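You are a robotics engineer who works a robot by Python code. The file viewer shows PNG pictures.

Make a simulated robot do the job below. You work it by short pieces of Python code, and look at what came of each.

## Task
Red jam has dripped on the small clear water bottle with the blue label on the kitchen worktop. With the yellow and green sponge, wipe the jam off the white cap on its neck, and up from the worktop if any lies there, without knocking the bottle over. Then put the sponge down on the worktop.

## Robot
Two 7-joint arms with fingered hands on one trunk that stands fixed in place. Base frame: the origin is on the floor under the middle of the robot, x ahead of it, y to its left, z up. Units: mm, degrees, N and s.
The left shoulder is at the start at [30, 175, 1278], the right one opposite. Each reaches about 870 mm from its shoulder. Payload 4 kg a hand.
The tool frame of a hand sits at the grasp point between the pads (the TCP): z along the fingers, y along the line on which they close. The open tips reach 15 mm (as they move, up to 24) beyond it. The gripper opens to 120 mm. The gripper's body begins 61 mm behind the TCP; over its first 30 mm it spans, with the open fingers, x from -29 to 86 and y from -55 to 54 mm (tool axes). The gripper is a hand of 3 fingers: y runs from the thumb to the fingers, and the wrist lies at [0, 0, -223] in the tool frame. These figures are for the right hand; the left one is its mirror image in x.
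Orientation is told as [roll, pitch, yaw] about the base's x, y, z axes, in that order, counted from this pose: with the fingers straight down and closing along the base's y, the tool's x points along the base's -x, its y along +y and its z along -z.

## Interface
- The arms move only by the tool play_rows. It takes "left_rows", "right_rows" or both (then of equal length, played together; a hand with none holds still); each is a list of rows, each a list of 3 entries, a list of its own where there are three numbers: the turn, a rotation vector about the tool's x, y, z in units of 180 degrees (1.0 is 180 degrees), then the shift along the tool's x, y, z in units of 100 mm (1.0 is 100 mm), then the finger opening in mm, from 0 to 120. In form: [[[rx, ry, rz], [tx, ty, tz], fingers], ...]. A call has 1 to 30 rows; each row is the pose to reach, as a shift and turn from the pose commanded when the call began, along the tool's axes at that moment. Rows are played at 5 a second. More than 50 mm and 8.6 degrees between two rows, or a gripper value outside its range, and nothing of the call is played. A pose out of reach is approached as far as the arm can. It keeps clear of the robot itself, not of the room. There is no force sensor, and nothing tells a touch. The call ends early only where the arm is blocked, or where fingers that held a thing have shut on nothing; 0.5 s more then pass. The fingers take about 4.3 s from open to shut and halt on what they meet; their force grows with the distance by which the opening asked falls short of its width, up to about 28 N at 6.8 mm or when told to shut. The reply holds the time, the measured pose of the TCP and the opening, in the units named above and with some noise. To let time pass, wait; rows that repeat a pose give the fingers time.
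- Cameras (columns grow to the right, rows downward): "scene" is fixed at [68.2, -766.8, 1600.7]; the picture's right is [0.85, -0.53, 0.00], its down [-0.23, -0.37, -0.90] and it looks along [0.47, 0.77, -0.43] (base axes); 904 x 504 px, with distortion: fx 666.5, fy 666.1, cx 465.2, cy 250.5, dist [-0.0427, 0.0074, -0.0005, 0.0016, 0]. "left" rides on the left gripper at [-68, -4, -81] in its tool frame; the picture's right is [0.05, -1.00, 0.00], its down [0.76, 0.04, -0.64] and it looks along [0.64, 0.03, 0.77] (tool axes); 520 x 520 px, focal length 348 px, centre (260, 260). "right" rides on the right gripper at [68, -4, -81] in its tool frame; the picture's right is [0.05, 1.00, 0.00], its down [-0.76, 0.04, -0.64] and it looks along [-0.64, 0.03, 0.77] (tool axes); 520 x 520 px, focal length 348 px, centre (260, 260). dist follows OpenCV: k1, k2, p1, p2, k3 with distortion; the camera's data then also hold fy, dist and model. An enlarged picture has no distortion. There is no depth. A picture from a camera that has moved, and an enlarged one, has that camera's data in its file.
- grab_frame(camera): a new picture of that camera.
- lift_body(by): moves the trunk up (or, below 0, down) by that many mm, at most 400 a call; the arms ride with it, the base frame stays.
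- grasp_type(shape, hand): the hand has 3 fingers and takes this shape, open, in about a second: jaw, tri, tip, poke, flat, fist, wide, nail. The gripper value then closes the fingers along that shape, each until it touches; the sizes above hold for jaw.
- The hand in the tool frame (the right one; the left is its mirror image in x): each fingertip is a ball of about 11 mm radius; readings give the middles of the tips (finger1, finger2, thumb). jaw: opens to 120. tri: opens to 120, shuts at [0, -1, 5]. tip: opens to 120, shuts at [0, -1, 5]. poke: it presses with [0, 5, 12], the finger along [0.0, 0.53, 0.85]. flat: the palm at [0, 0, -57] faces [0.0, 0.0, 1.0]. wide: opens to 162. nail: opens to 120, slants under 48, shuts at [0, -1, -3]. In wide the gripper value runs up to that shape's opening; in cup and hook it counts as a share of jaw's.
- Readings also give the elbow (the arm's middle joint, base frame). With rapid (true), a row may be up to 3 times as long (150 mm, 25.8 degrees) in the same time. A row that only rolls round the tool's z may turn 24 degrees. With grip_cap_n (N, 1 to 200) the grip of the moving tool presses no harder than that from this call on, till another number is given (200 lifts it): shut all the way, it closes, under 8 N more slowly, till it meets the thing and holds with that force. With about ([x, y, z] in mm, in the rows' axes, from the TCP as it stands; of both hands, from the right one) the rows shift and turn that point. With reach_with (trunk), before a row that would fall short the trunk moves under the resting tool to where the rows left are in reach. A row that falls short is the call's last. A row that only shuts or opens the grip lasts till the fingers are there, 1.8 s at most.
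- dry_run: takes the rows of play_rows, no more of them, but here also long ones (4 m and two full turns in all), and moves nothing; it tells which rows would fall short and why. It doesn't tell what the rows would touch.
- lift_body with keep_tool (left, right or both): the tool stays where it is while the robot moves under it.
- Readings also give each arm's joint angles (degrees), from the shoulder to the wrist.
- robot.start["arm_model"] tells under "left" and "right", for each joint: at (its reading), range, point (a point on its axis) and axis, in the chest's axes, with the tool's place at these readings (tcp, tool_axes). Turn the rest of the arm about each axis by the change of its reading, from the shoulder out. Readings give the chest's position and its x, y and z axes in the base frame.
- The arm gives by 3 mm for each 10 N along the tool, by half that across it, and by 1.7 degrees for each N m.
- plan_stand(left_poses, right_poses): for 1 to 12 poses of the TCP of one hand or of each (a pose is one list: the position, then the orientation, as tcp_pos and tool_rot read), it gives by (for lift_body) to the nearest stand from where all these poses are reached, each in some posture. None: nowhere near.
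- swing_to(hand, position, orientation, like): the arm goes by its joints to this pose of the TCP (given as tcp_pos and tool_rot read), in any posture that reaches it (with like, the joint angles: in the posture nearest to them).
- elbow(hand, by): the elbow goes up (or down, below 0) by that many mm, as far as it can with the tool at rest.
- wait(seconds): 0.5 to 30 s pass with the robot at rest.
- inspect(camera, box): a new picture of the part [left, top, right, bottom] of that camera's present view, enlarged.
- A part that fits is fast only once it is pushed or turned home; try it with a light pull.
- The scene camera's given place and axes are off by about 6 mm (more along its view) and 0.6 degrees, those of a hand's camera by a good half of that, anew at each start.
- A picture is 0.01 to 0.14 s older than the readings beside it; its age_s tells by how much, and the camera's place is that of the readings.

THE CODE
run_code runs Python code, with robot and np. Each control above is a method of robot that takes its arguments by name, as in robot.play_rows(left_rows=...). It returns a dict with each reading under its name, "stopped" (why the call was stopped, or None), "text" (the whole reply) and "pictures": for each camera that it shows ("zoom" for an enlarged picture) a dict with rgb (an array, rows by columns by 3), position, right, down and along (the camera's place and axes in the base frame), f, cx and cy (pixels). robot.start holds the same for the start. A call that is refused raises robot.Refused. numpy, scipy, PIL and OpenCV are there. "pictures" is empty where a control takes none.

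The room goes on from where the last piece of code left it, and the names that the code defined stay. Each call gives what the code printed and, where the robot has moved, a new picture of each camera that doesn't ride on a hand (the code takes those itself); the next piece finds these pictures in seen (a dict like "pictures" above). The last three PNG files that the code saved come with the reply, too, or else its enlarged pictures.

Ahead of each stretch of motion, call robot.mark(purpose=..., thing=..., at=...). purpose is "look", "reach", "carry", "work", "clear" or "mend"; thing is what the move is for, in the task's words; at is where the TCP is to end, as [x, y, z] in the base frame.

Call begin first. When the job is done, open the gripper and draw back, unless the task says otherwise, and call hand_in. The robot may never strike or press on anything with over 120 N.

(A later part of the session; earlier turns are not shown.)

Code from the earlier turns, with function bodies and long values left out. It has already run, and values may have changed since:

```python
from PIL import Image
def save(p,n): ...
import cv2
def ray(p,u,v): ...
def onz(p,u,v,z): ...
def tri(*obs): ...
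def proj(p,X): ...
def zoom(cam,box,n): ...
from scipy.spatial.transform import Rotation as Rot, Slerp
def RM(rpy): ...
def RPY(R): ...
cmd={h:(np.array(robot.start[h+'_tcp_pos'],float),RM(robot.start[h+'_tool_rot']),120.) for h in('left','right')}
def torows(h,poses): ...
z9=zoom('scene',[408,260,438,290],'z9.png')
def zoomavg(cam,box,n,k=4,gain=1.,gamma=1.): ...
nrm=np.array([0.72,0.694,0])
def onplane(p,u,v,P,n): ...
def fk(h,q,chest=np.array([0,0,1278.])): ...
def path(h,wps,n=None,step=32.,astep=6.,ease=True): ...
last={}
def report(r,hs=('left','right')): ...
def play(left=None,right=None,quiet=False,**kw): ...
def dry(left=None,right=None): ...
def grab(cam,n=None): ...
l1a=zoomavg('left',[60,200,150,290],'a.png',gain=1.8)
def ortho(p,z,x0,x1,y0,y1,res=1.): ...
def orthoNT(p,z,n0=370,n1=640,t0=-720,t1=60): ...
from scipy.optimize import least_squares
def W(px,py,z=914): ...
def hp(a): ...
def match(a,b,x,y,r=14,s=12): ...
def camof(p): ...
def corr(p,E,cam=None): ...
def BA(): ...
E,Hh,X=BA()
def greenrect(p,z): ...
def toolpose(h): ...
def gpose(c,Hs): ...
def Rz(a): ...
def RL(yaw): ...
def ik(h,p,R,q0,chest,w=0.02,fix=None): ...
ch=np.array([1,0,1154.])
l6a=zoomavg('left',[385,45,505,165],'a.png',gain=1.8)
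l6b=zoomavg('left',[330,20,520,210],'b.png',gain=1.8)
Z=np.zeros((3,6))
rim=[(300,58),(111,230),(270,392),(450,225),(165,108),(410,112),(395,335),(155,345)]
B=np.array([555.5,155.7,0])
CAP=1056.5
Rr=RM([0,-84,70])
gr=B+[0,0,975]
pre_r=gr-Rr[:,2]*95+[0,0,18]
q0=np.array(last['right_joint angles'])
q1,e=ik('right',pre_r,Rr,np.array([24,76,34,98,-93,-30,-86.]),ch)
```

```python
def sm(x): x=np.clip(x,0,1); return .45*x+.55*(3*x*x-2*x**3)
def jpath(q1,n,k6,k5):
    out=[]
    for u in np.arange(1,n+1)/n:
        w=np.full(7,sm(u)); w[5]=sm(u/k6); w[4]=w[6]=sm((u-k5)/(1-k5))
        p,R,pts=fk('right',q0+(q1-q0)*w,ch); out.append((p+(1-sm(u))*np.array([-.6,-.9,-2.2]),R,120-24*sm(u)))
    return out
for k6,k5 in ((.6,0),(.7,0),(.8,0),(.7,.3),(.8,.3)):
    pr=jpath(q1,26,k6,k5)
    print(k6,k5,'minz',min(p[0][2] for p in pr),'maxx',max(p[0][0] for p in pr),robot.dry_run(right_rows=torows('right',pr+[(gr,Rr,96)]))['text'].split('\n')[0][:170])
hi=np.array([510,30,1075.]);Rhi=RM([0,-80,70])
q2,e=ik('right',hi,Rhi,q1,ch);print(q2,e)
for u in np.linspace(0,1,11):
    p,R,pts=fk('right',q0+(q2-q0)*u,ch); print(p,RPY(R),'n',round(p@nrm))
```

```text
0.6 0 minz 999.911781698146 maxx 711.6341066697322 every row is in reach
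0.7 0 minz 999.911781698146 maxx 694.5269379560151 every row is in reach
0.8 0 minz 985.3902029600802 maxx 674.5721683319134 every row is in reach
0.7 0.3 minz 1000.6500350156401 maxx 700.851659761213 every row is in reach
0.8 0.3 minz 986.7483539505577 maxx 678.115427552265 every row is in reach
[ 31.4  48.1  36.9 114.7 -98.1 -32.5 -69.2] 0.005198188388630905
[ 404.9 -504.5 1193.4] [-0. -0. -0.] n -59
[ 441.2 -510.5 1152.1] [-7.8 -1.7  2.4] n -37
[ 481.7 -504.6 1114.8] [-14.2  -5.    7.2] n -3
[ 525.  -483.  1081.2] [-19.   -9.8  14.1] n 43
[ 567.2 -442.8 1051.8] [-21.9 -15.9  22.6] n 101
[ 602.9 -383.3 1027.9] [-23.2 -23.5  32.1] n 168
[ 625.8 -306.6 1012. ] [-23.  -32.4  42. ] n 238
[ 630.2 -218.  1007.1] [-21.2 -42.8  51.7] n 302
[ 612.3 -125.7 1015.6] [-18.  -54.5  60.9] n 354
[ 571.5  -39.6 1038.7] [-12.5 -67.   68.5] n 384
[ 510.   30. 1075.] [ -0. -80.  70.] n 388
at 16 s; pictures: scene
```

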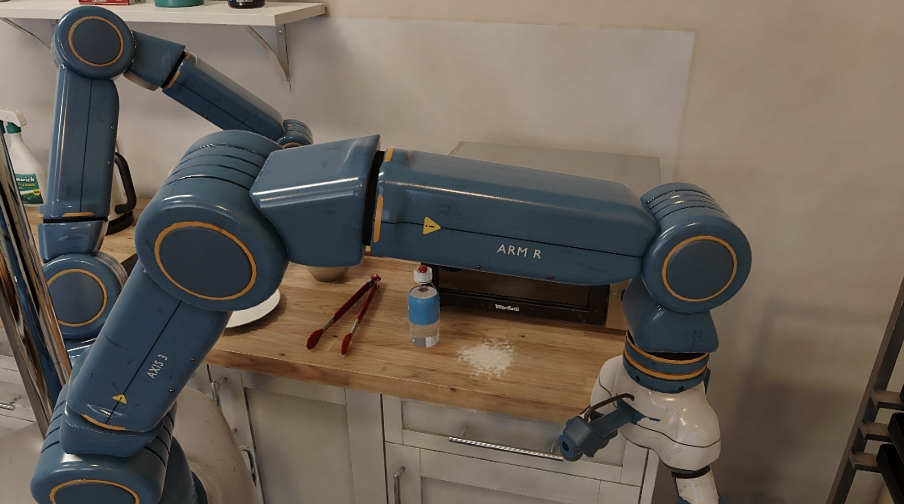

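```python
def steps(h,ps):
    a=[(cmd[h][0],cmd[h][1])]+[(p[0],p[1]) for p in ps]
    return max(np.linalg.norm(a[i+1][0]-a[i][0]) for i in range(len(ps))),max(np.degrees(Rot.from_matrix(a[i][1].T@a[i+1][1]).magnitude()) for i in range(len(ps)))
base=jpath(q1,26,.7,0)
ref=path('right',[([490,-230,1085],[0,-50,30],110),([497,-5,1018],Rr,96),(pre_r,Rr,96)],n=26,astep=1e6)
choice=None
for a in (0.25,0.4,0.55,0.7,1.0):
    pr=[(b[0]*a+r_[0]*(1-a),b[1],b[2]) for b,r_ in zip(base,ref)]
    t=robot.dry_run(right_rows=torows('right',pr+[(gr,Rr,96)]))['text'].split('\n')[0][:150]
    print(a,steps('right',pr),t)
    if choice is None and 'every row' in t and steps('right',pr)[0]<49 and steps('right',pr)[1]<8.5: choice=pr
for p in choice[::3]: print(p[0],RPY(p[1]))
robot.mark(purpose='reach',thing='small clear water bottle',at=gr.tolist())
play(right=choice); R1=grab('right','r1.png'); R1['cam']='right'
```

```text
0.25 (np.float64(34.39299280981661), np.float64(7.969770245681334)) every row is in reach
0.4 (np.float64(36.802075017627075), np.float64(7.969770245681334)) every row is in reach
0.55 (np.float64(39.259665813371356), np.float64(7.969770245681334)) every row is in reach
0.7 (np.float64(41.75720125846243), np.float64(7.969770245681334)) every row is in reach
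1.0 (np.float64(46.846456004982755), np.float64(7.969770245681334)) every row is in reach
[ 410.9 -498.4 1185.4] [-2.2 -1.   0.6]
[ 440.4 -466.5 1161.7] [-11.   -7.2   5.3]
[ 480.  -415.8 1132.2] [-21.  -17.3  15.9]
[ 518.5 -342.5 1101. ] [-29.5 -30.5  32.8]
[ 540.2 -249.6 1071.8] [-35.7 -46.   53.1]
[ 537.7 -150.4 1047.7] [-40.6 -62.   74.1]
[ 525.6  -61.8 1027.6] [-39.1 -73.7  87.3]
[ 520.3    7.7 1011.6] [-22.8 -79.   82.6]
[ 522.4   56.  1004.2] [ -5.7 -83.1  73.8]
clock 22.4 stopped None chest [0.8, -0.4, 1153.9]
left [503.9, 243.1, 1110.9] [3.4, -37.0, -10.8] w 42.4 err [-1.1 -1.9  2.9] q [-8.1, 8.6, -13.9, 121.9, -35.3, 13.5, 100.4] elbow [114.1, 282.7, 1457.6] tips [[-14.7, 33.0, 5.8], [14.8, 34.1, 6.1], [0.2, -34.0, 4.0]]
right [523.2, 67.3, 1002.2] [-1.5, -83.9, 71.5] w 98.8 err [ 0.   0.4 -0.7] q [45.7, 81.2, 58.9, 107.4, -138.9, -10.5, -53.3] elbow [283.2, -390.1, 1108.5] tips [[15.1, 58.2, 4.8], [-15.0, 59.1, 5.6], [-0.1, -59.9, 4.4]]
at 22 s; pictures: scene, r1.png
```

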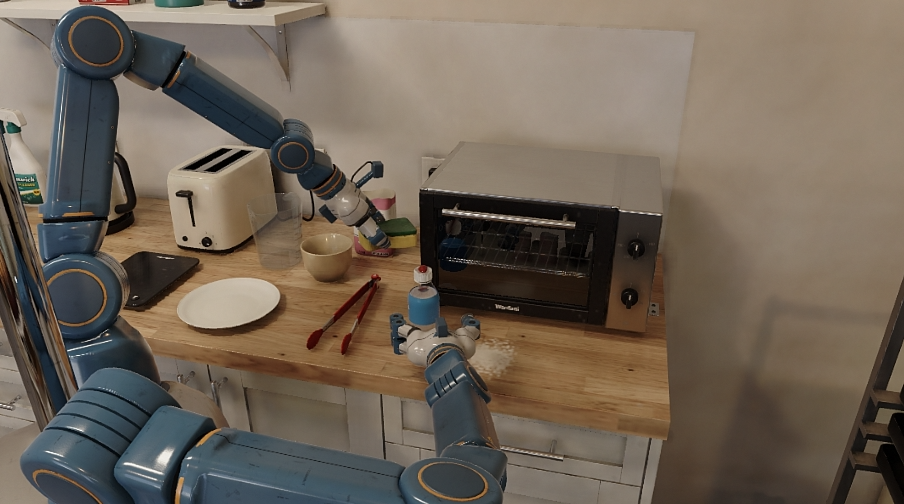

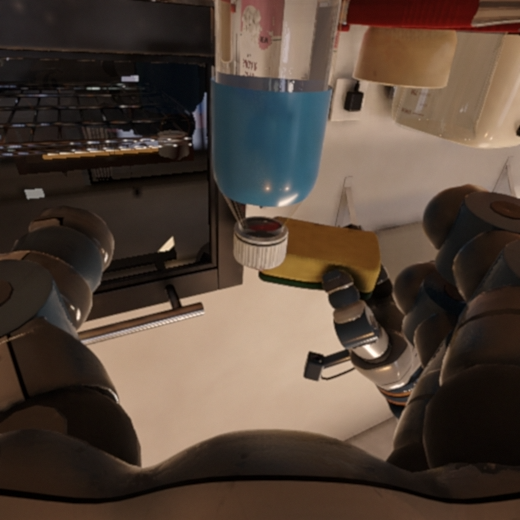

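```python
r1a=zoomavg('right',[220,200,440,420],'a.png',gain=1.5); r1a['cam']='right'
s1=zoomavg('scene',[300,150,460,290],'b.png',gain=1.6); s1['cam']='scene'
print(R1['position'],R1['position']@nrm)
```

```text
[498.3 -15.8 944.7] 347.81080000000003
at 22 s; pictures: a.png, b.png
```

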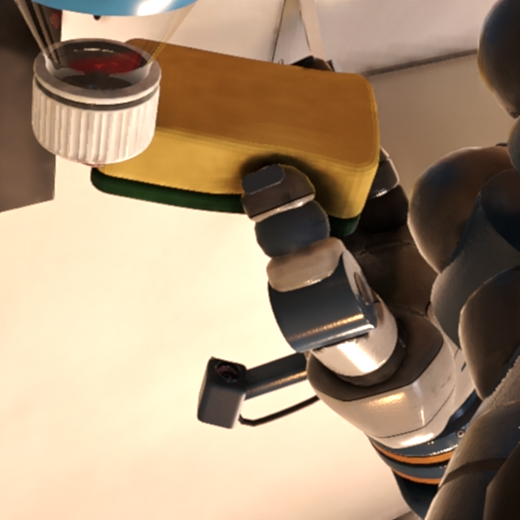

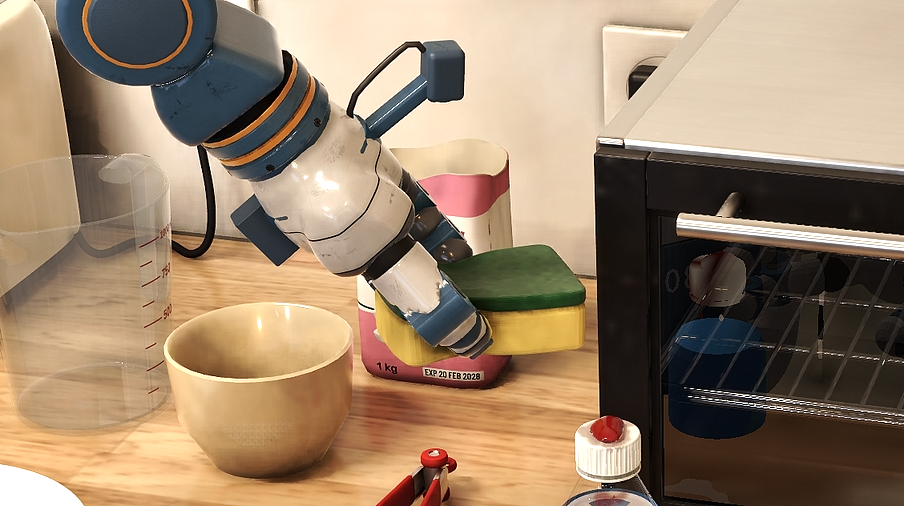

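```python
L7=grab('left'); L7['cam']='left'
c=lambda p:corr(p,E)
pL,RLm=toolpose('left'); print(pL)
print('lens',tri((c(r1a),226,370),(c(s1),447,97)),L7['position'])
for nm,o in dict(boxtop=[(r1a,205,424),(s1,463,48)],cable=[(r1a,250,423),(s1,412,43)]).items():
    X,e=tri(*[(c(p),u,v) for p,u,v in o]); print(nm,RLm.T@(X-pL),e)
def loc(X): return Rz(10)@(X-pL)
for nm,o in dict(FRT=[(r1a,90,182),(s1,587,289),(L7,368,2)],RRB=[(r1a,377,166),(s1,408,368)],FLT=[(s1,551,244),(L7,137,19)],RRT=[(r1a,358,238),(L7,367,346)]).items():
    X,e=tri(*[(c(p),u,v) for p,u,v in o]); print(nm,X,loc(X),np.array(e))
Xf,_=tri((c(r1a),90,182),(c(s1),587,289),(c(L7),368,2))
n_=Rz(-10)@[0,1,0]
print('FRB',loc(onplane(c(s1),584,349,Xf,n_)),'mid',loc(onplane(c(s1),500,355,Xf+n_*5,n_)),loc(onplane(c(r1a),160,128,Xf,n_)))
print('FLB',loc(onplane(c(r1a),125,37,Xf+n_*64,n_)),'RLB',loc(onplane(c(r1a),370,73,Xf+n_*62,n_)))
print('box',RLm.T@(onplane(c(s1),231,219,pL-n_*10,n_)-pL),RLm.T@(onplane(c(s1),278,266,pL-n_*10,n_)-pL))
print('bottle from right cam',proj(c(r1a),B+[0,0,1037]),proj(c(R1),B+[0,0,960]),proj(c(R1),B+[0,0,1000]))
```

```text
[ 503.9  243.1 1110.9]
lens (array([ 512.3,  231.3, 1214.9]), [1.7192729562417408, 1.7192729562417806]) [ 507.5  233.  1214.7]
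boxtop [-91.5 -13.1 -95.1] [2.5500274130360636, 2.550027413036003]
cable [ -76.3   -5.  -109.7] [1.237896154125059, 1.2378961541251476]
FRT [ 569.1  201.6 1113. ] [ 71.4 -29.6   2.1] [2.  2.  0.4]
RRB [ 478.1  214.  1087.3] [-20.3 -33.1 -23.6] [0.4 0.4]
FLT [ 583.6  266.7 1110.4] [74.4 37.  -0.5] [1.1 1.1]
RRT [ 476.7  219.6 1120.1] [-22.7 -27.8   9.2] [0.3 0.3]
FRB [ 71.  -29.6 -30.1] mid [ 28.8 -24.6 -28.6] [ 47.9 -29.6 -24.5]
FLB [ 68.   34.4 -23.7] RLB [-26.   32.4 -22.6]
box [  41.4   -5.2 -102.8] [ 41.7  -7.  -69.1]
bottle from right cam [87.5 50.3] [265.7  70.8] [260.7 157.8]
at 22 s; pictures: none, as the robot has not moved
```

```python
def overlay(h,P,n,extra=[]):
    p,R=toolpose(h)
    im=cv2.resize(np.clip(P['rgb'].astype(float)*1.8,0,255).astype(np.uint8),None,fx=2,fy=2,interpolation=cv2.INTER_CUBIC)
    for t in last[h+'_fingertips']:
        X=p+R@np.array(t); d=X-P['position']; d/=np.linalg.norm(d)
        a=np.cross(d,[1,0,0]);a/=np.linalg.norm(a);b=np.cross(d,a)
        for th in np.arange(0,6.28,.15):
            u=proj(P,X+11*(a*np.cos(th)+b*np.sin(th)))*2; cv2.circle(im,(int(u[0]),int(u[1])),1,(0,255,0),-1)
    for X in extra:
        u=proj(P,X)*2; cv2.circle(im,(int(u[0]),int(u[1])),1,(255,0,255),-1)
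    Image.fromarray(im).save(n)
ring=lambda z,r:[B+[r*np.cos(t),r*np.sin(t),z] for t in np.arange(0,6.28,.1)]
overlay('right',R1,'a.png',ring(CAP,16)+ring(1037,16)+ring(960,27.5)+ring(1000,27.5))
```

```text
at 22 s; pictures: a.png
```

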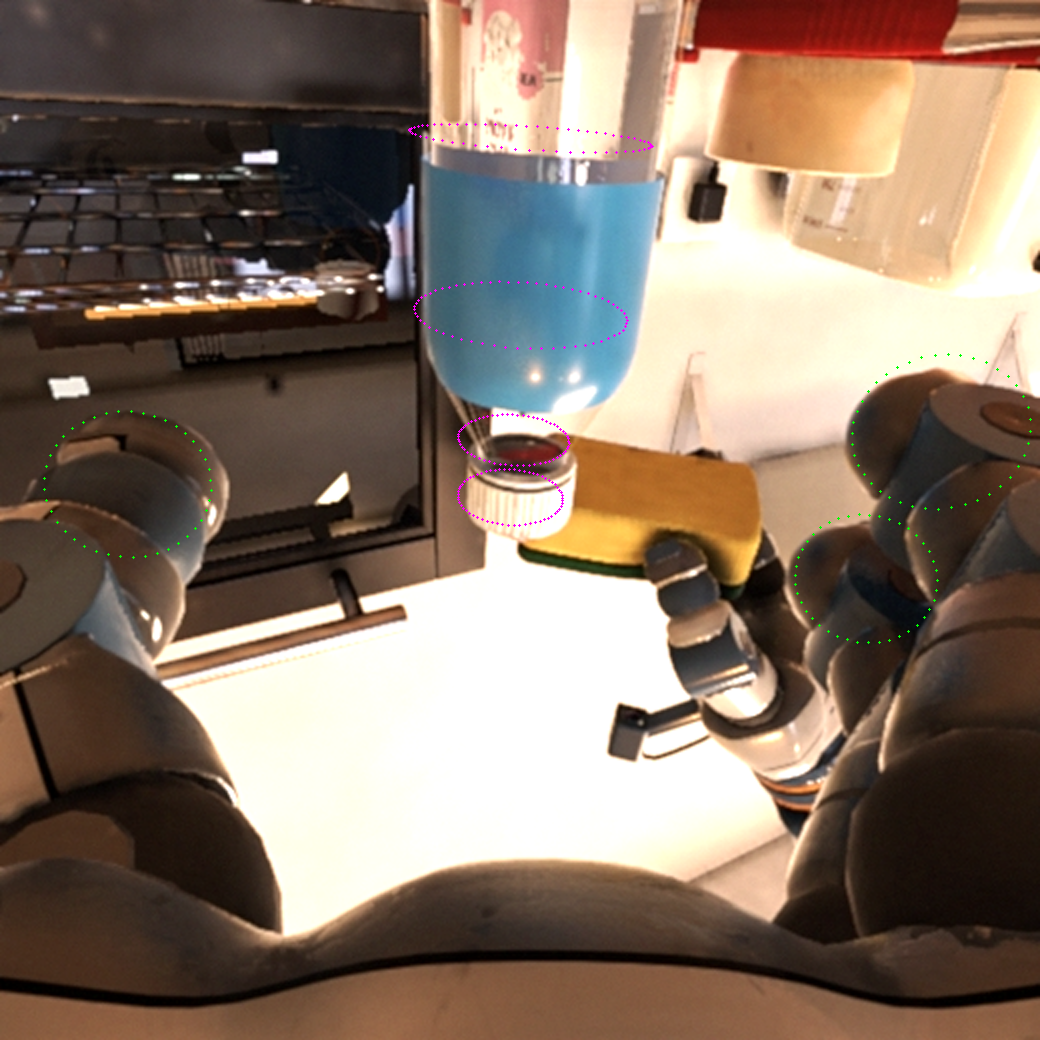

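```python
Rr=RM([0,-69,70]); fw=np.array([np.cos(np.radians(70)),np.sin(np.radians(70)),0]); lat=np.array([-fw[1],fw[0],0])
gr=B+lat*2+[0,0,981]+fw*0
pr=path('right',[(gr-fw*55+[0,0,16],RM([0,-71,70]),92),(gr,Rr,80)],step=16,astep=4.5)
for p in pr: print(p[0],(p[0]+p[1]@[93,0,-93]),round((p[0]+p[1]@[93,0,-93])@nrm))
robot.mark(purpose='reach',thing='small clear water bottle',at=gr.tolist())
if dry(right=pr):
    play(right=pr); R2=grab('right'); R2['cam']='right'
    overlay('right',R2,'a.png',ring(CAP,16)+ring(960,27.5)+ring(1000,27.5))
    s2=zoomavg('scene',[350,240,510,380],'b.png',gain=1.5,k=2)
```

```text
[ 524.9   72.6 1002.3] [488.9 -26.2 923.3] 334
[ 527.3   81.  1001.2] [489.9 -22.  928.4] 337
[530.5  91.3 999.6] [491.4 -16.  934.4] 343
[534.3 103.2 997.3] [494.   -7.6 939. ] 350
[538.6 115.9 994.2] [497.7   3.4 939.6] 361
[543.2 128.5 990.4] [502.1  15.7 936.8] 372
[547.5 140.2 986.6] [506.5  27.4 932.8] 384
[551.1 149.8 983.3] [510.1  37.  929.5] 393
[553.6 156.4 981. ] [512.5  43.5 927.5] 399
every row is in reach
right fingertips at the last pose, as now bent (base frame): [[498.0, 176.0, 966.0], [501.0, 186.0, 994.0], [611.0, 140.0, 980.0]]
clock 24.7 stopped None chest [1.0, -0.3, 1153.9]
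left [504.1, 243.2, 1110.8] [3.4, -37.0, -10.8] w 42.4 err [-0.9 -1.8  2.8] q [-8.1, 8.6, -13.9, 121.9, -35.3, 13.5, 100.4] elbow [114.1, 282.7, 1457.6] tips [[-14.7, 33.0, 5.8], [14.8, 34.1, 6.1], [0.2, -34.0, 4.0]]
right [553.2, 157.4, 982.6] [-0.1, -69.1, 70.3] w 80.6 err [-0.4  1.   1.6] q [22.4, 75.5, 49.3, 96.2, -131.5, -2.5, -45.1] elbow [344.0, -288.1, 1178.4] tips [[14.6, 51.9, 5.5], [-15.3, 50.5, 5.1], [0.2, -52.1, 3.4]]
at 25 s; pictures: scene, a.png, b.png
```

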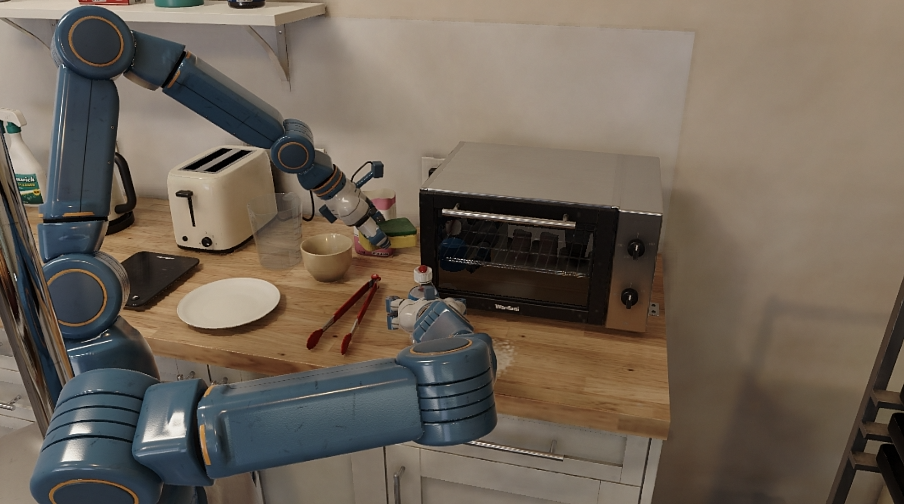

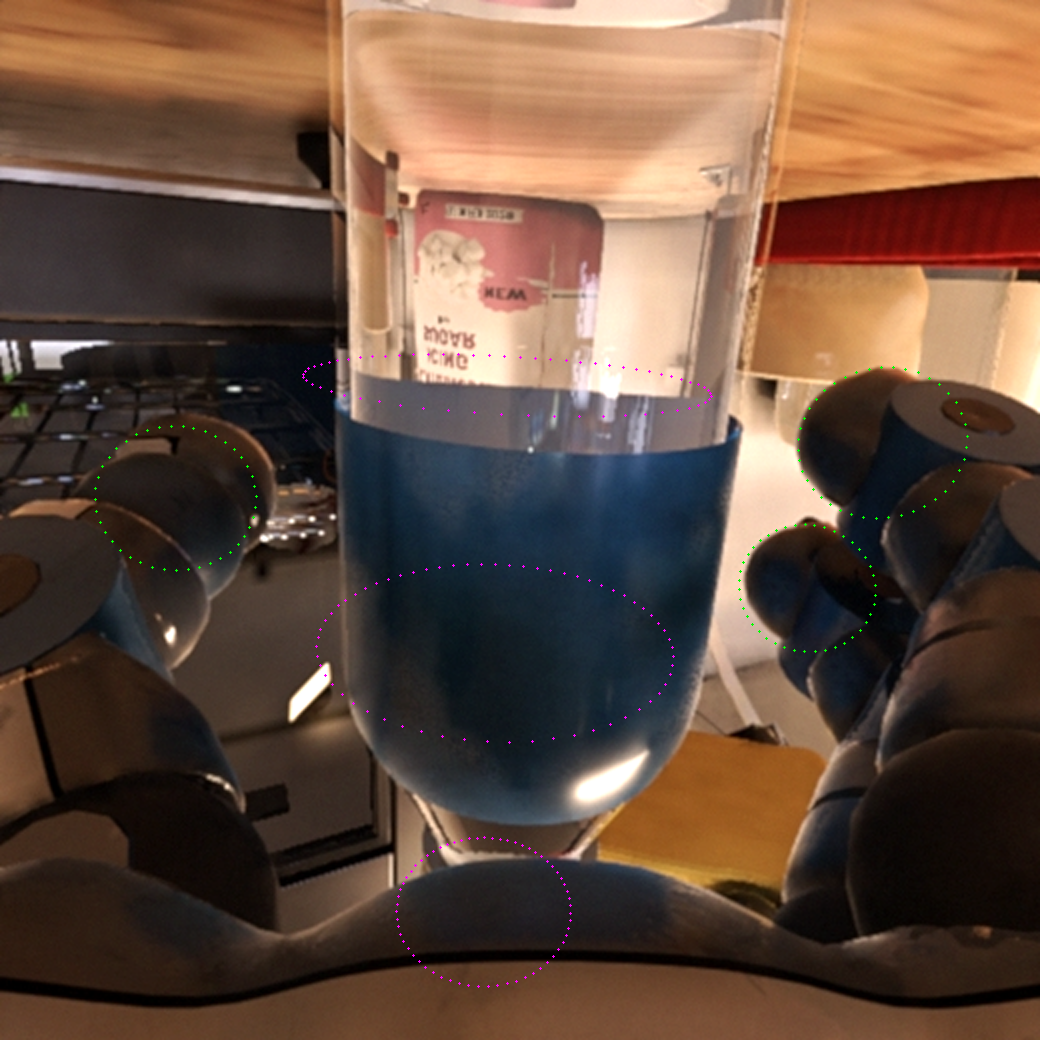

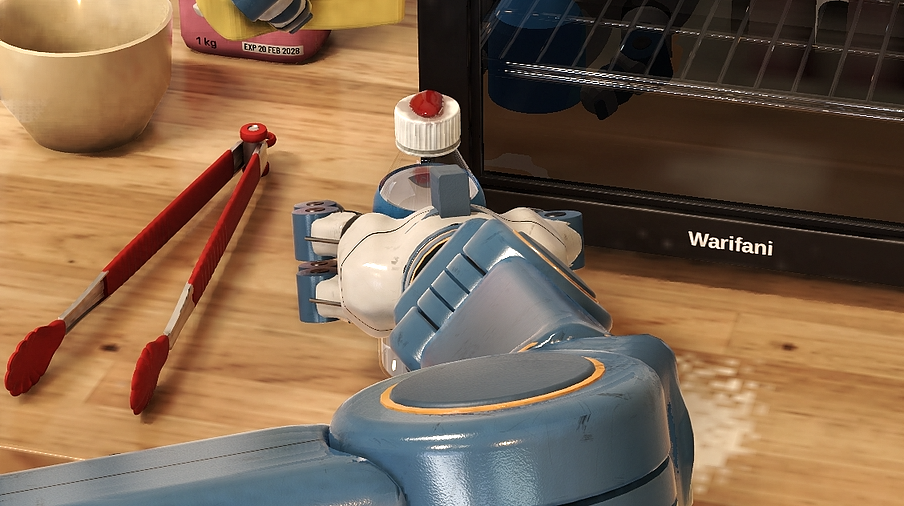

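```python
robot.mark(purpose='reach',thing='small clear water bottle',at=gr.tolist())
p=cmd['right'][0]+lat*0.7
play(right=[(p,Rr,74),(p,Rr,44)],grip_cap_n=15)
R3=grab('right'); R3['cam']='right'
overlay('right',R3,'a.png',ring(CAP,16)+ring(960,27.5)+ring(1000,27.5))
s3=zoomavg('scene',[350,240,510,380],'b.png',gain=1.5,k=2)
l8=zoomavg('left',[385,45,505,165],'c.png',gain=1.8,k=2)
```

```text
clock 26.3 stopped None chest [1.0, -0.2, 1153.9]
left [504.1, 243.2, 1110.8] [3.4, -37.0, -10.8] w 42.4 err [-0.9 -1.8  2.8] q [-8.1, 8.6, -13.9, 121.9, -35.3, 13.5, 100.4] elbow [114.1, 282.7, 1457.6] tips [[-14.7, 33.0, 5.8], [14.8, 34.1, 6.1], [0.2, -34.0, 4.0]]
right [553.3, 157.4, 982.7] [0.0, -69.1, 70.2] w 50.5 err [0.3 0.8 1.7] q [22.4, 75.5, 49.3, 96.2, -131.5, -2.5, -45.1] elbow [344.0, -288.1, 1178.4] tips [[15.3, 36.6, 4.4], [-15.1, 33.4, 3.7], [-0.3, -36.5, 2.0]]
at 26 s; pictures: scene, a.png, b.png, c.png
```

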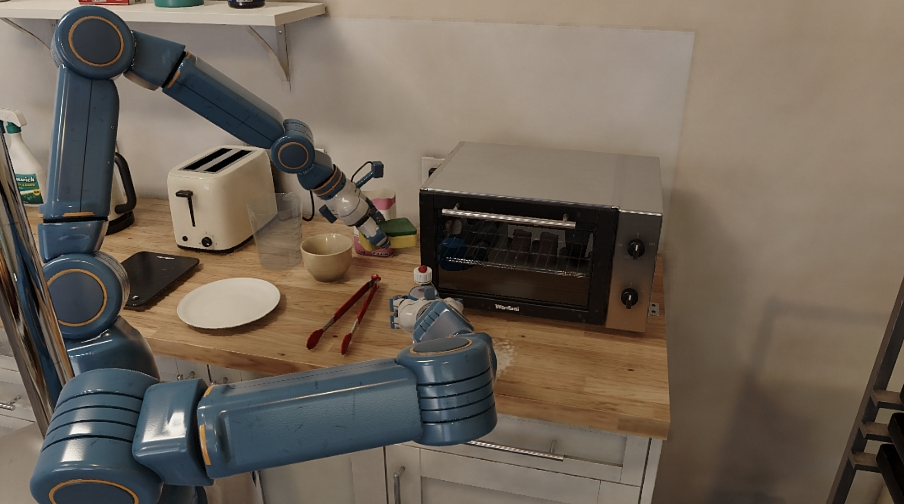

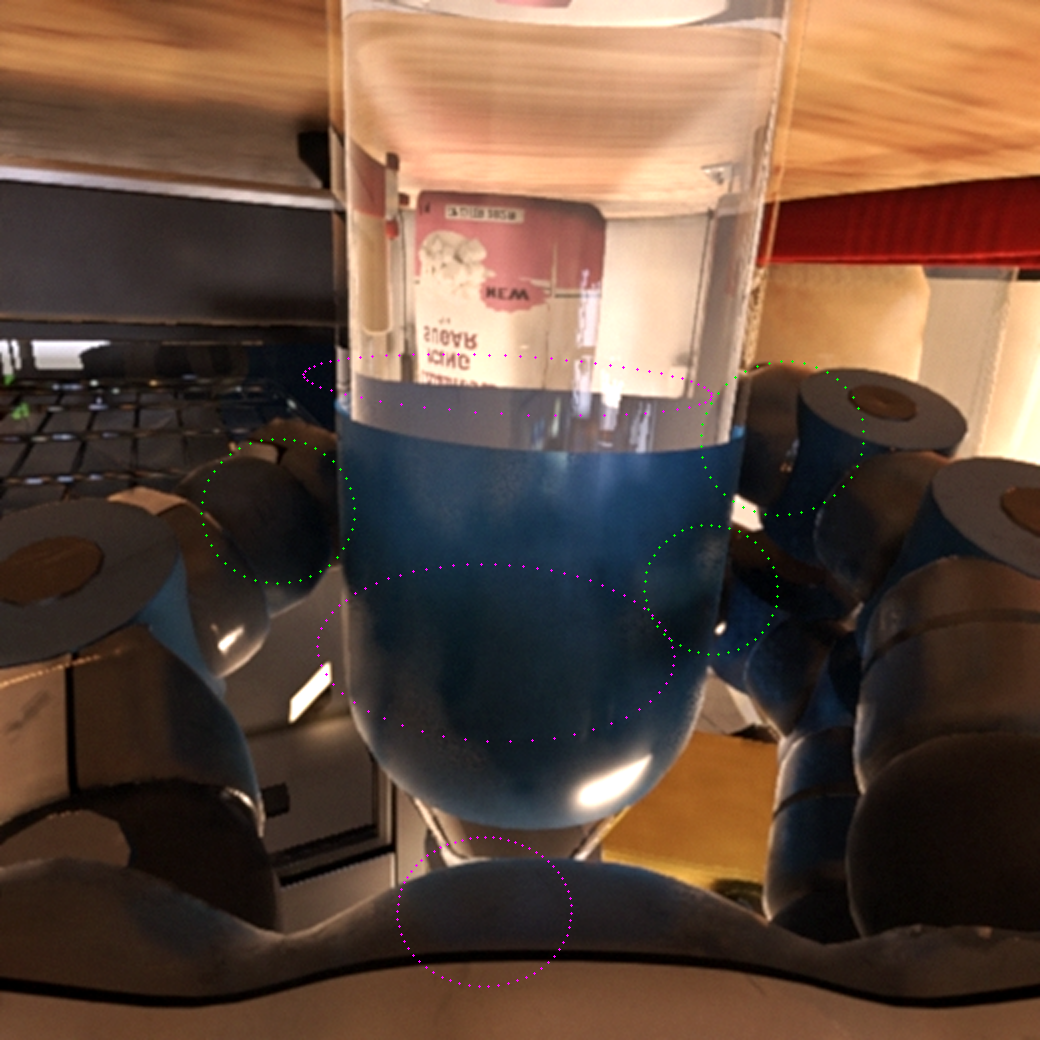

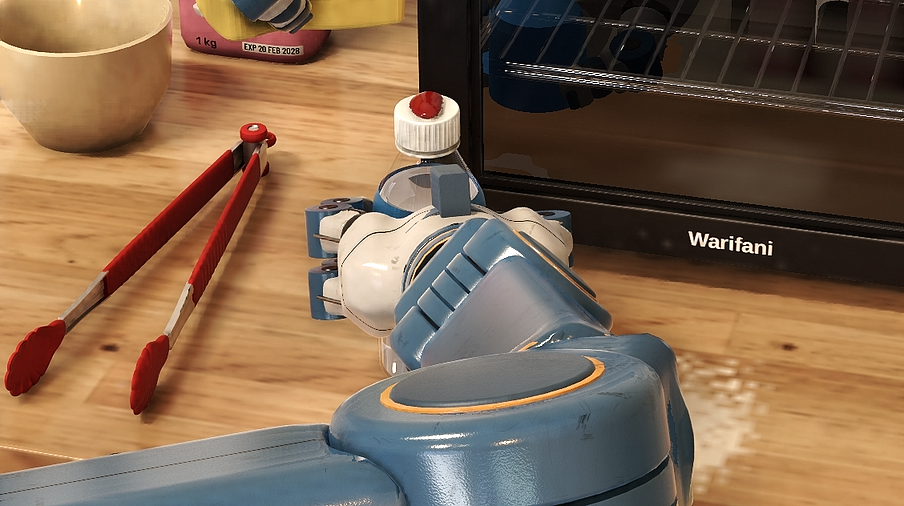

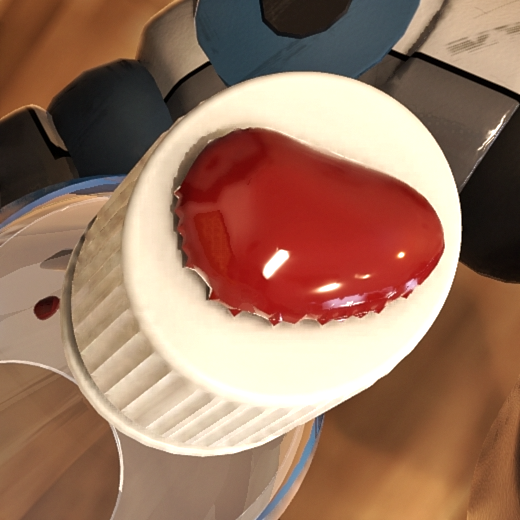

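```python
C=np.array([554.3,155.7,CAP]); offL=np.array([-1,-1.8,1.3])
def SP(x,y,dz,yaw=-20):
    """pose with the cap's centre under sponge point (x,y); dz = underside above the cap's top"""
    p=C-Rz(yaw)@np.array([x,y,-24-0.05*x])+[0,0,dz]
    return (p-offL,RL(yaw),45)
pl=path('left',[SP(22,-22,22,-18),SP(16,0,11),SP(16,0,-2.5)],step=13)
for p in pl: print(p[0])
robot.mark(purpose='work',thing='jam on the white cap',at=(pl[-1][0]+offL).tolist())
if dry(left=pl):
    play(left=pl,grip_cap_n=20)
    _=zoomavg('scene',[370,225,480,300],'a.png',gain=1.6,k=2); L9=grab('left','b.png'); _=zoomavg('right',[130,280,390,520],'c.png',gain=1.8,k=2)
```

```text
[ 509.3  240.8 1108. ]
[ 515.2  234.7 1107.9]
[ 522.1  227.  1107.6]
[ 529.2  217.9 1107.1]
[ 535.3  207.3 1106. ]
[ 539.6  195.3 1104.2]
[ 541.3  182.1 1101.6]
[ 541.   170.  1097.7]
[ 540.3  163.2 1091.5]
[ 540.2  162.2 1083.8]
[ 540.3  163.  1077.5]
every row is in reach
left fingertips at the last pose, as now bent (base frame): [[563.0, 188.0, 1085.0], [542.0, 197.0, 1066.0], [530.0, 129.0, 1073.0]]
clock 28.9 stopped None chest [0.9, -0.2, 1153.9]
left [540.9, 160.8, 1080.8] [3.6, -37.1, -20.7] w 42.5 err [ 0.6 -2.2  3.3] q [-12.5, 19.3, -11.7, 117.5, -33.3, 9.3, 97.9] elbow [171.4, 255.1, 1445.7] tips [[-14.7, 33.0, 5.8], [14.8, 34.1, 6.1], [0.2, -34.0, 4.0]]
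right [553.4, 157.5, 982.6] [0.1, -69.3, 70.1] w 50.5 err [0.4 0.9 1.6] q [22.4, 75.5, 49.3, 96.1, -131.4, -2.5, -45.0] elbow [344.0, -288.1, 1178.4] tips [[15.3, 36.6, 4.4], [-15.1, 33.4, 3.7], [-0.3, -36.5, 2.0]]
at 29 s; pictures: scene, a.png, b.png, c.png
```

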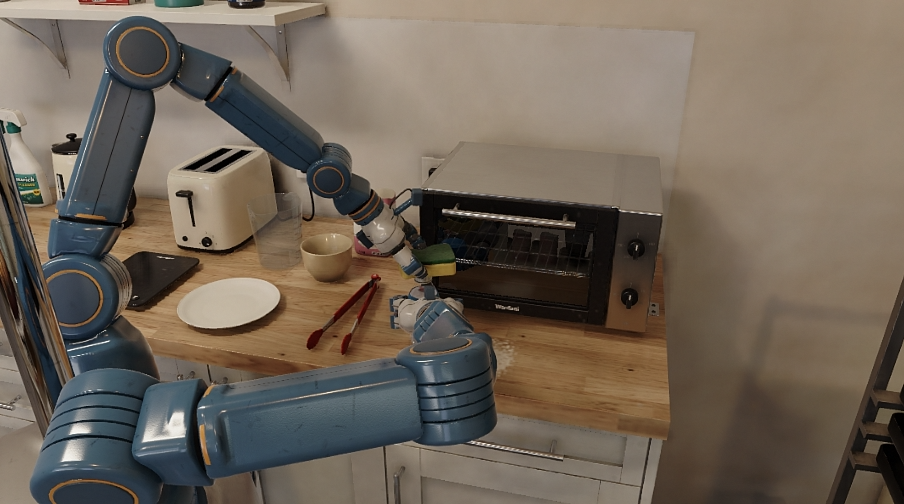

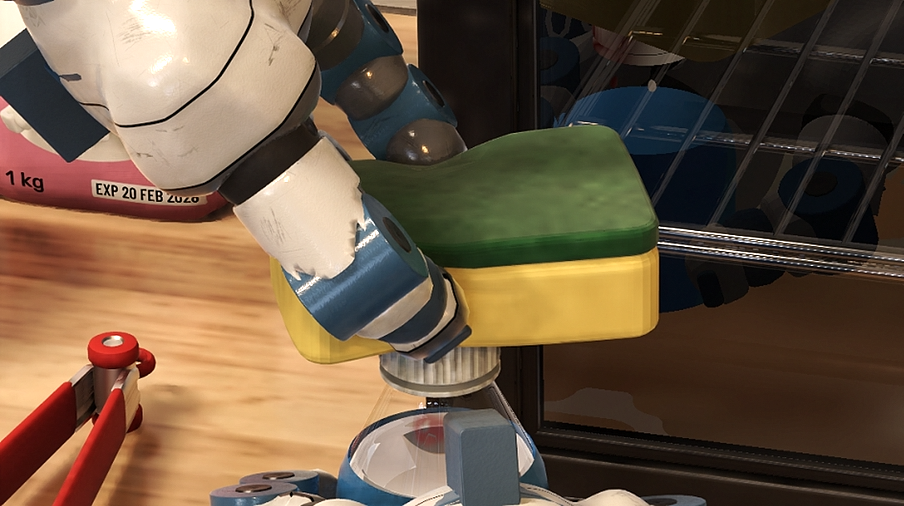

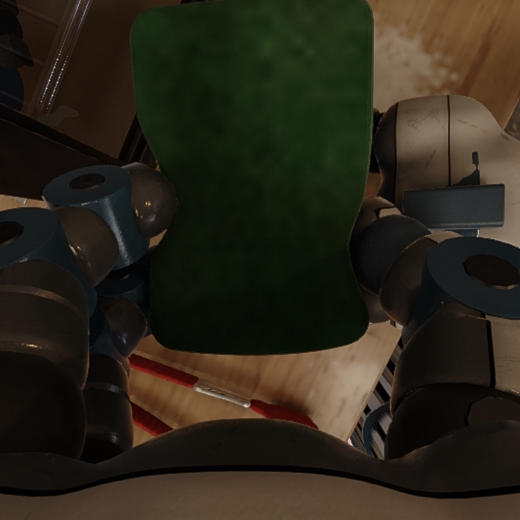

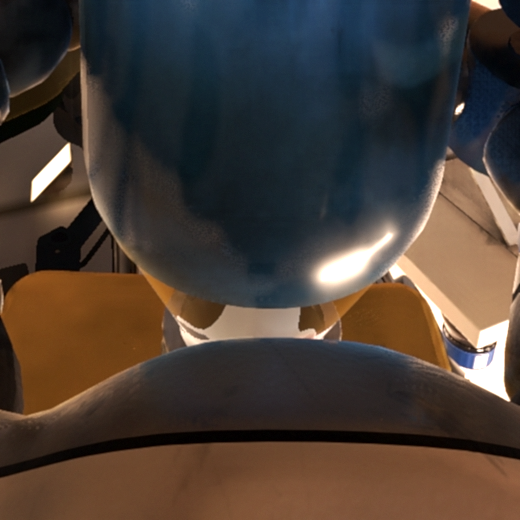

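```python
seq=[(19,0,-3.5),(25,1,-4),(32,2,-4.5),(38,2,-4.5),(40,0,-4.5),(36,-3,-4.5),(29,-4,-4.5),(21,-4,-4.5),(13,-3,-4.5),(7,-1,-4.5),(5,2,-4.5),(9,5,-4.5),(16,6,-4.5),(24,6,-4.5),(32,5,-4.5),(40,3,-4.5),(47,1,-4.5),(51,0,0),(53,-3,8),(54,-14,16),(54,-28,20),(54,-36,21)]
pl=[SP(*s) for s in seq]
robot.mark(purpose='work',thing='jam on the white cap',at=(pl[-1][0]+offL).tolist())
if dry(left=pl):
    play(left=pl)
    _=zoomavg('scene',[395,250,455,295],'a.png',gain=1.6,k=3); L9=grab('left','b.png'); _=zoomavg('right',[130,280,420,520],'c.png',gain=1.8,k=2)
```

```text
every row is in reach
left fingertips at the last pose, as now bent (base frame): [[540.0, 235.0, 1111.0], [519.0, 244.0, 1092.0], [507.0, 176.0, 1099.0]]
clock 34.2 stopped None chest [1.1, -0.2, 1154.0]
left [514.1, 209.1, 1103.5] [3.7, -36.8, -20.8] w 40.9 err [-2.8 -0.7  0.6] q [3.9, 11.3, 0.8, 120.0, -24.8, 13.7, 83.1] elbow [130.8, 287.3, 1452.9] tips [[-14.7, 33.0, 5.8], [14.8, 34.1, 6.1], [0.2, -34.0, 4.0]]
right [553.3, 157.3, 982.6] [0.1, -69.3, 70.1] w 50.7 err [0.3 0.7 1.6] q [22.4, 75.5, 49.3, 96.2, -131.4, -2.5, -45.1] elbow [344.0, -289.4, 1178.8] tips [[15.3, 36.6, 4.4], [-15.1, 33.4, 3.7], [-0.2, -35.6, 2.6]]
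at 35 s; pictures: scene, a.png, b.png, c.png
```

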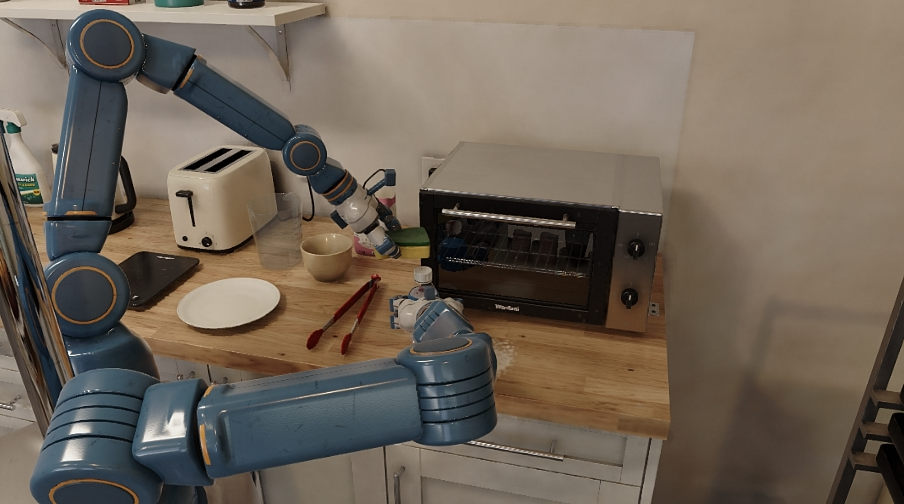

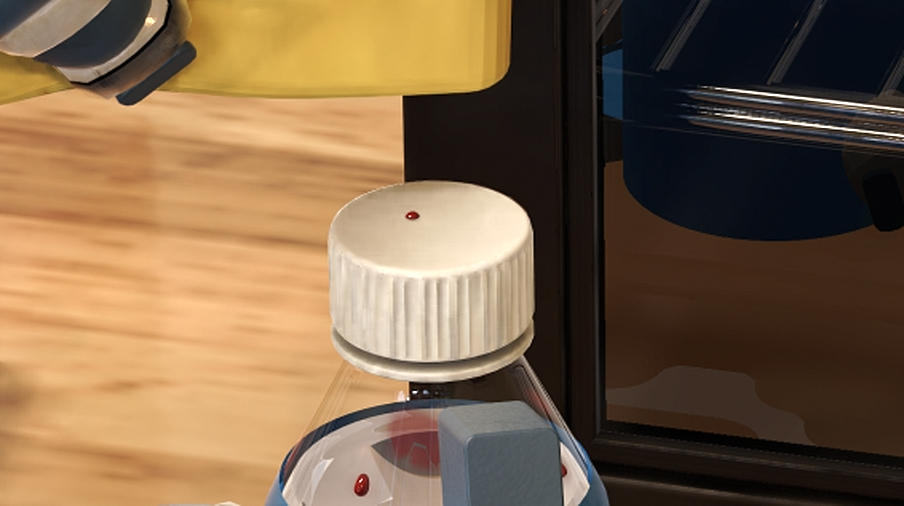

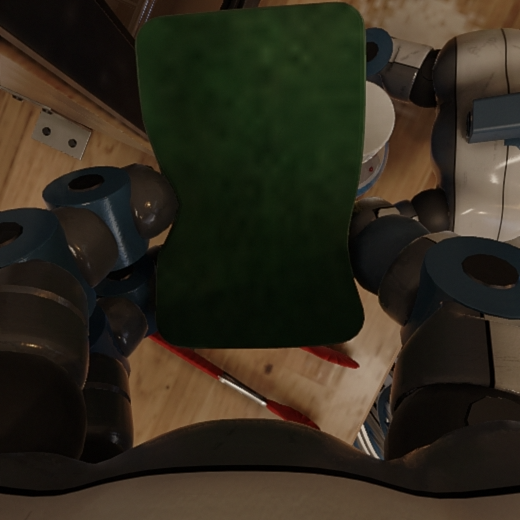

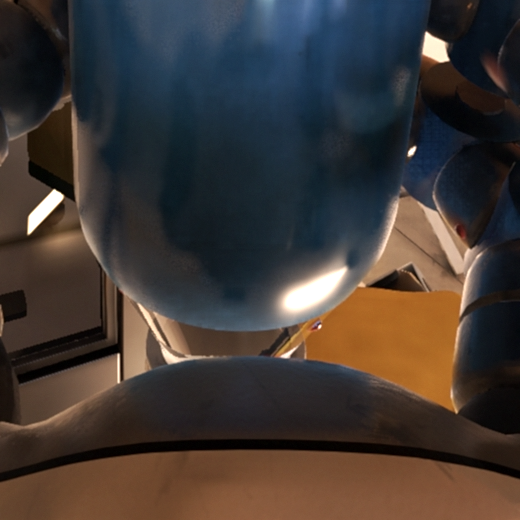

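```python
s4=zoomavg('scene',[375,255,475,335],'a.png',gain=1.7,k=3)
l9=zoomavg('left',[340,20,520,240],'b.png',gain=2.2,k=3)
R4=zoomavg('right',[0,0,520,520],'c.png',gain=1.6,k=3)
```

```text
at 35 s; pictures: a.png, b.png, c.png
```

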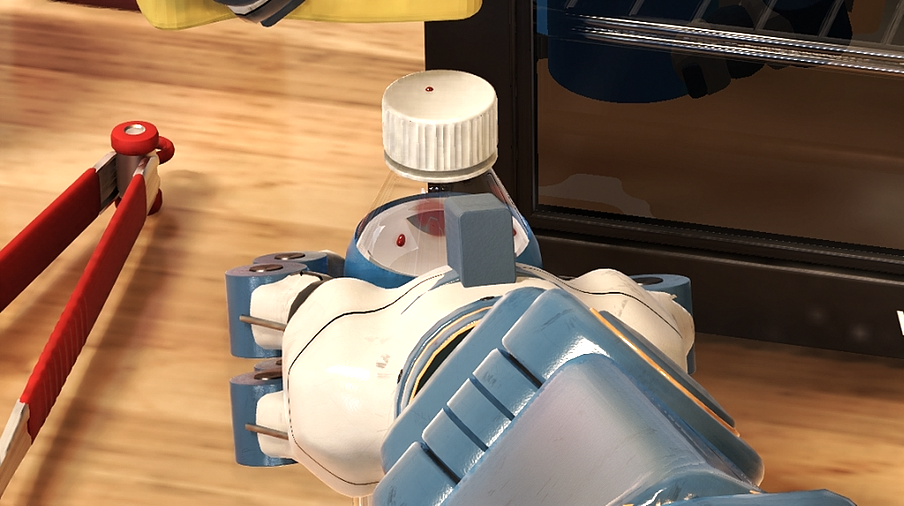

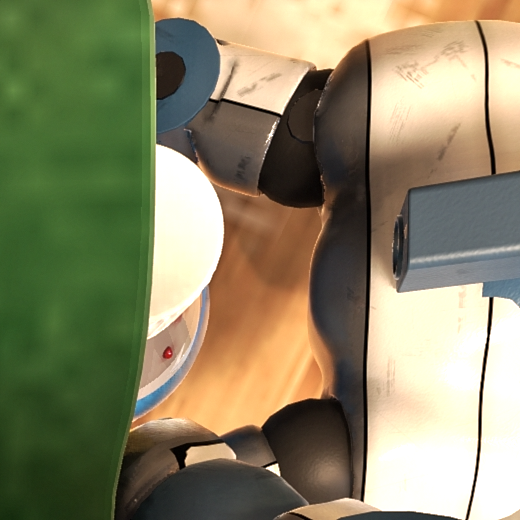

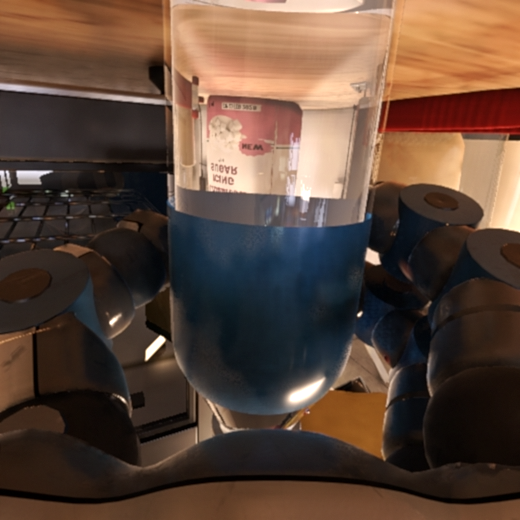

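```python
_=zoomavg('scene',[420,225,500,300],'a.png',gain=4,k=3)
_=zoomavg('left',[120,250,390,520],'b.png',gain=2.2,k=3)
_=zoomavg('scene',[340,270,520,380],'c.png',gain=1.6,k=3)
```

```text
at 35 s; pictures: a.png, b.png, c.png
```

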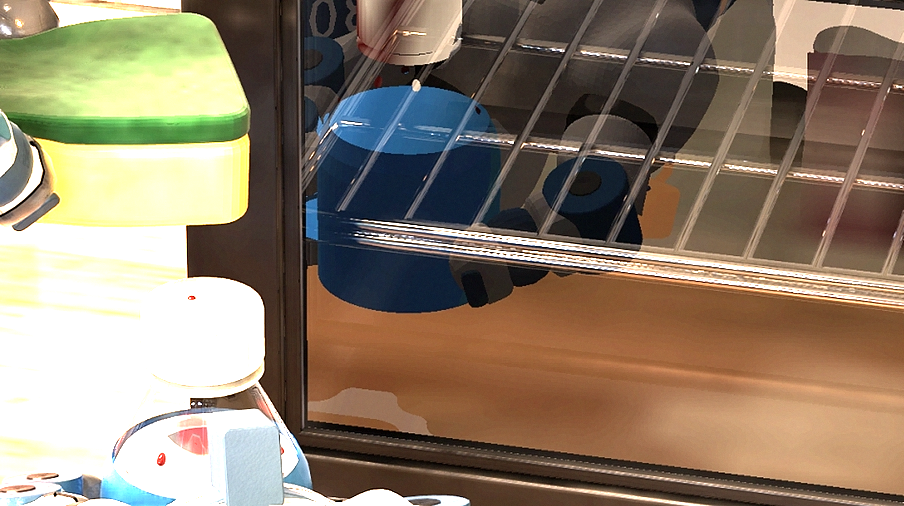

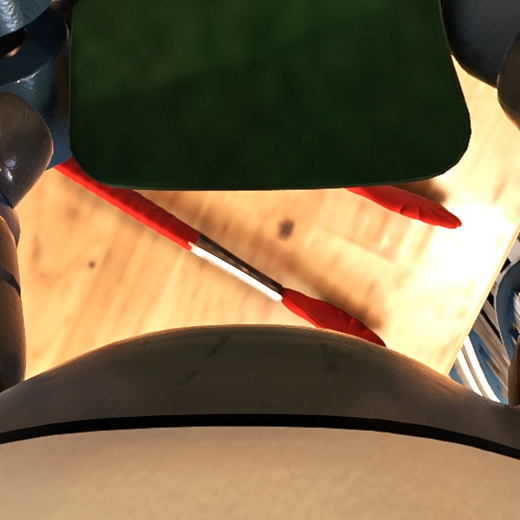

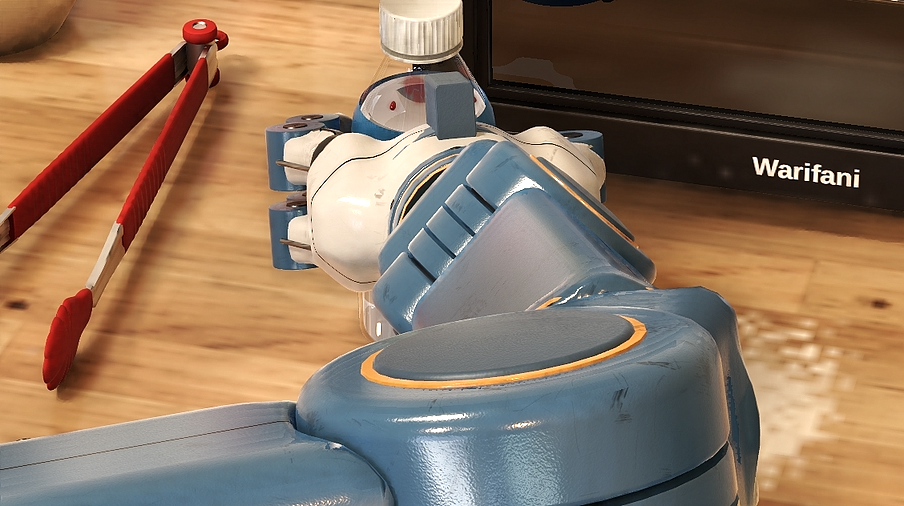

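```python
def SP2(x,y,dz,yaw=-20,pit=0,roll=0,tgt=None):
    """sponge underside point (x,y) goes to tgt (default: the cap's centre) + dz; pit>0 = nose down"""
    T=C if tgt is None else np.array(tgt,float)
    M=Rz(yaw)@Rot.from_euler('y',pit,degrees=True).as_matrix()@Rot.from_euler('x',roll,degrees=True).as_matrix()
    p=T-M@np.array([x,y,-24-0.05*x])+[0,0,dz]
    return (p-offL,M@RL(0),45)
seq=[(55,-30,18,.5),(56,-21,12,1.5),(57,-14,5,2.5),(57,-12,-2,3.5),(55,-12,-6,3.5),(49,-12,-6,3.5),(42,-12,-6,3.5),(35,-12,-6,3.5),(29,-11,-6,3.5),(27,-8,-6,3.5),(31,-5,-6,3.5),(38,-5,-6,3.5),(45,-6,-6,3.5),(52,-9,-6,3.5),(56,-14,-5.5,3.5),(57,-20,-4,3.5),(57,-27,2,3),(56,-38,10,2),(55,-50,15,1),(54,-58,17,0)]
pl=[SP2(x,y,dz,pit=pt) for x,y,dz,pt in seq]
robot.mark(purpose='work',thing='jam on the white cap',at=(pl[-1][0]+offL).tolist())
if dry(left=pl):
    play(left=pl)
    s5=zoomavg('scene',[395,258,455,303],'a.png',gain=1.5,k=3); L10=grab('left','b.png'); l10=zoomavg('left',[345,50,505,210],'c.png',gain=1.6,k=3)
```

```text
every row is in reach
left fingertips at the last pose, as now bent (base frame): [[548.0, 256.0, 1107.0], [526.0, 265.0, 1088.0], [514.0, 197.0, 1095.0]]
clock 39.4 stopped None chest [1.0, -0.3, 1154.0]
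left [524.4, 229.4, 1099.8] [3.5, -37.0, -20.9] w 40.9 err [ 0.  -1.1  0.9] q [10.3, 12.7, 4.4, 117.1, -18.4, 14.5, 73.9] elbow [138.5, 299.3, 1443.9] tips [[-14.7, 33.0, 5.8], [14.8, 34.1, 6.1], [0.2, -34.0, 4.0]]
right [553.1, 157.1, 982.6] [-0.1, -69.0, 70.1] w 49.5 err [0.1 0.5 1.6] q [22.4, 75.5, 49.3, 96.2, -131.4, -2.4, -45.1] elbow [344.9, -292.2, 1176.6] tips [[14.7, 36.2, 5.2], [-15.1, 33.4, 3.7], [-0.2, -35.6, 2.6]]
at 40 s; pictures: scene, a.png, b.png, c.png
```

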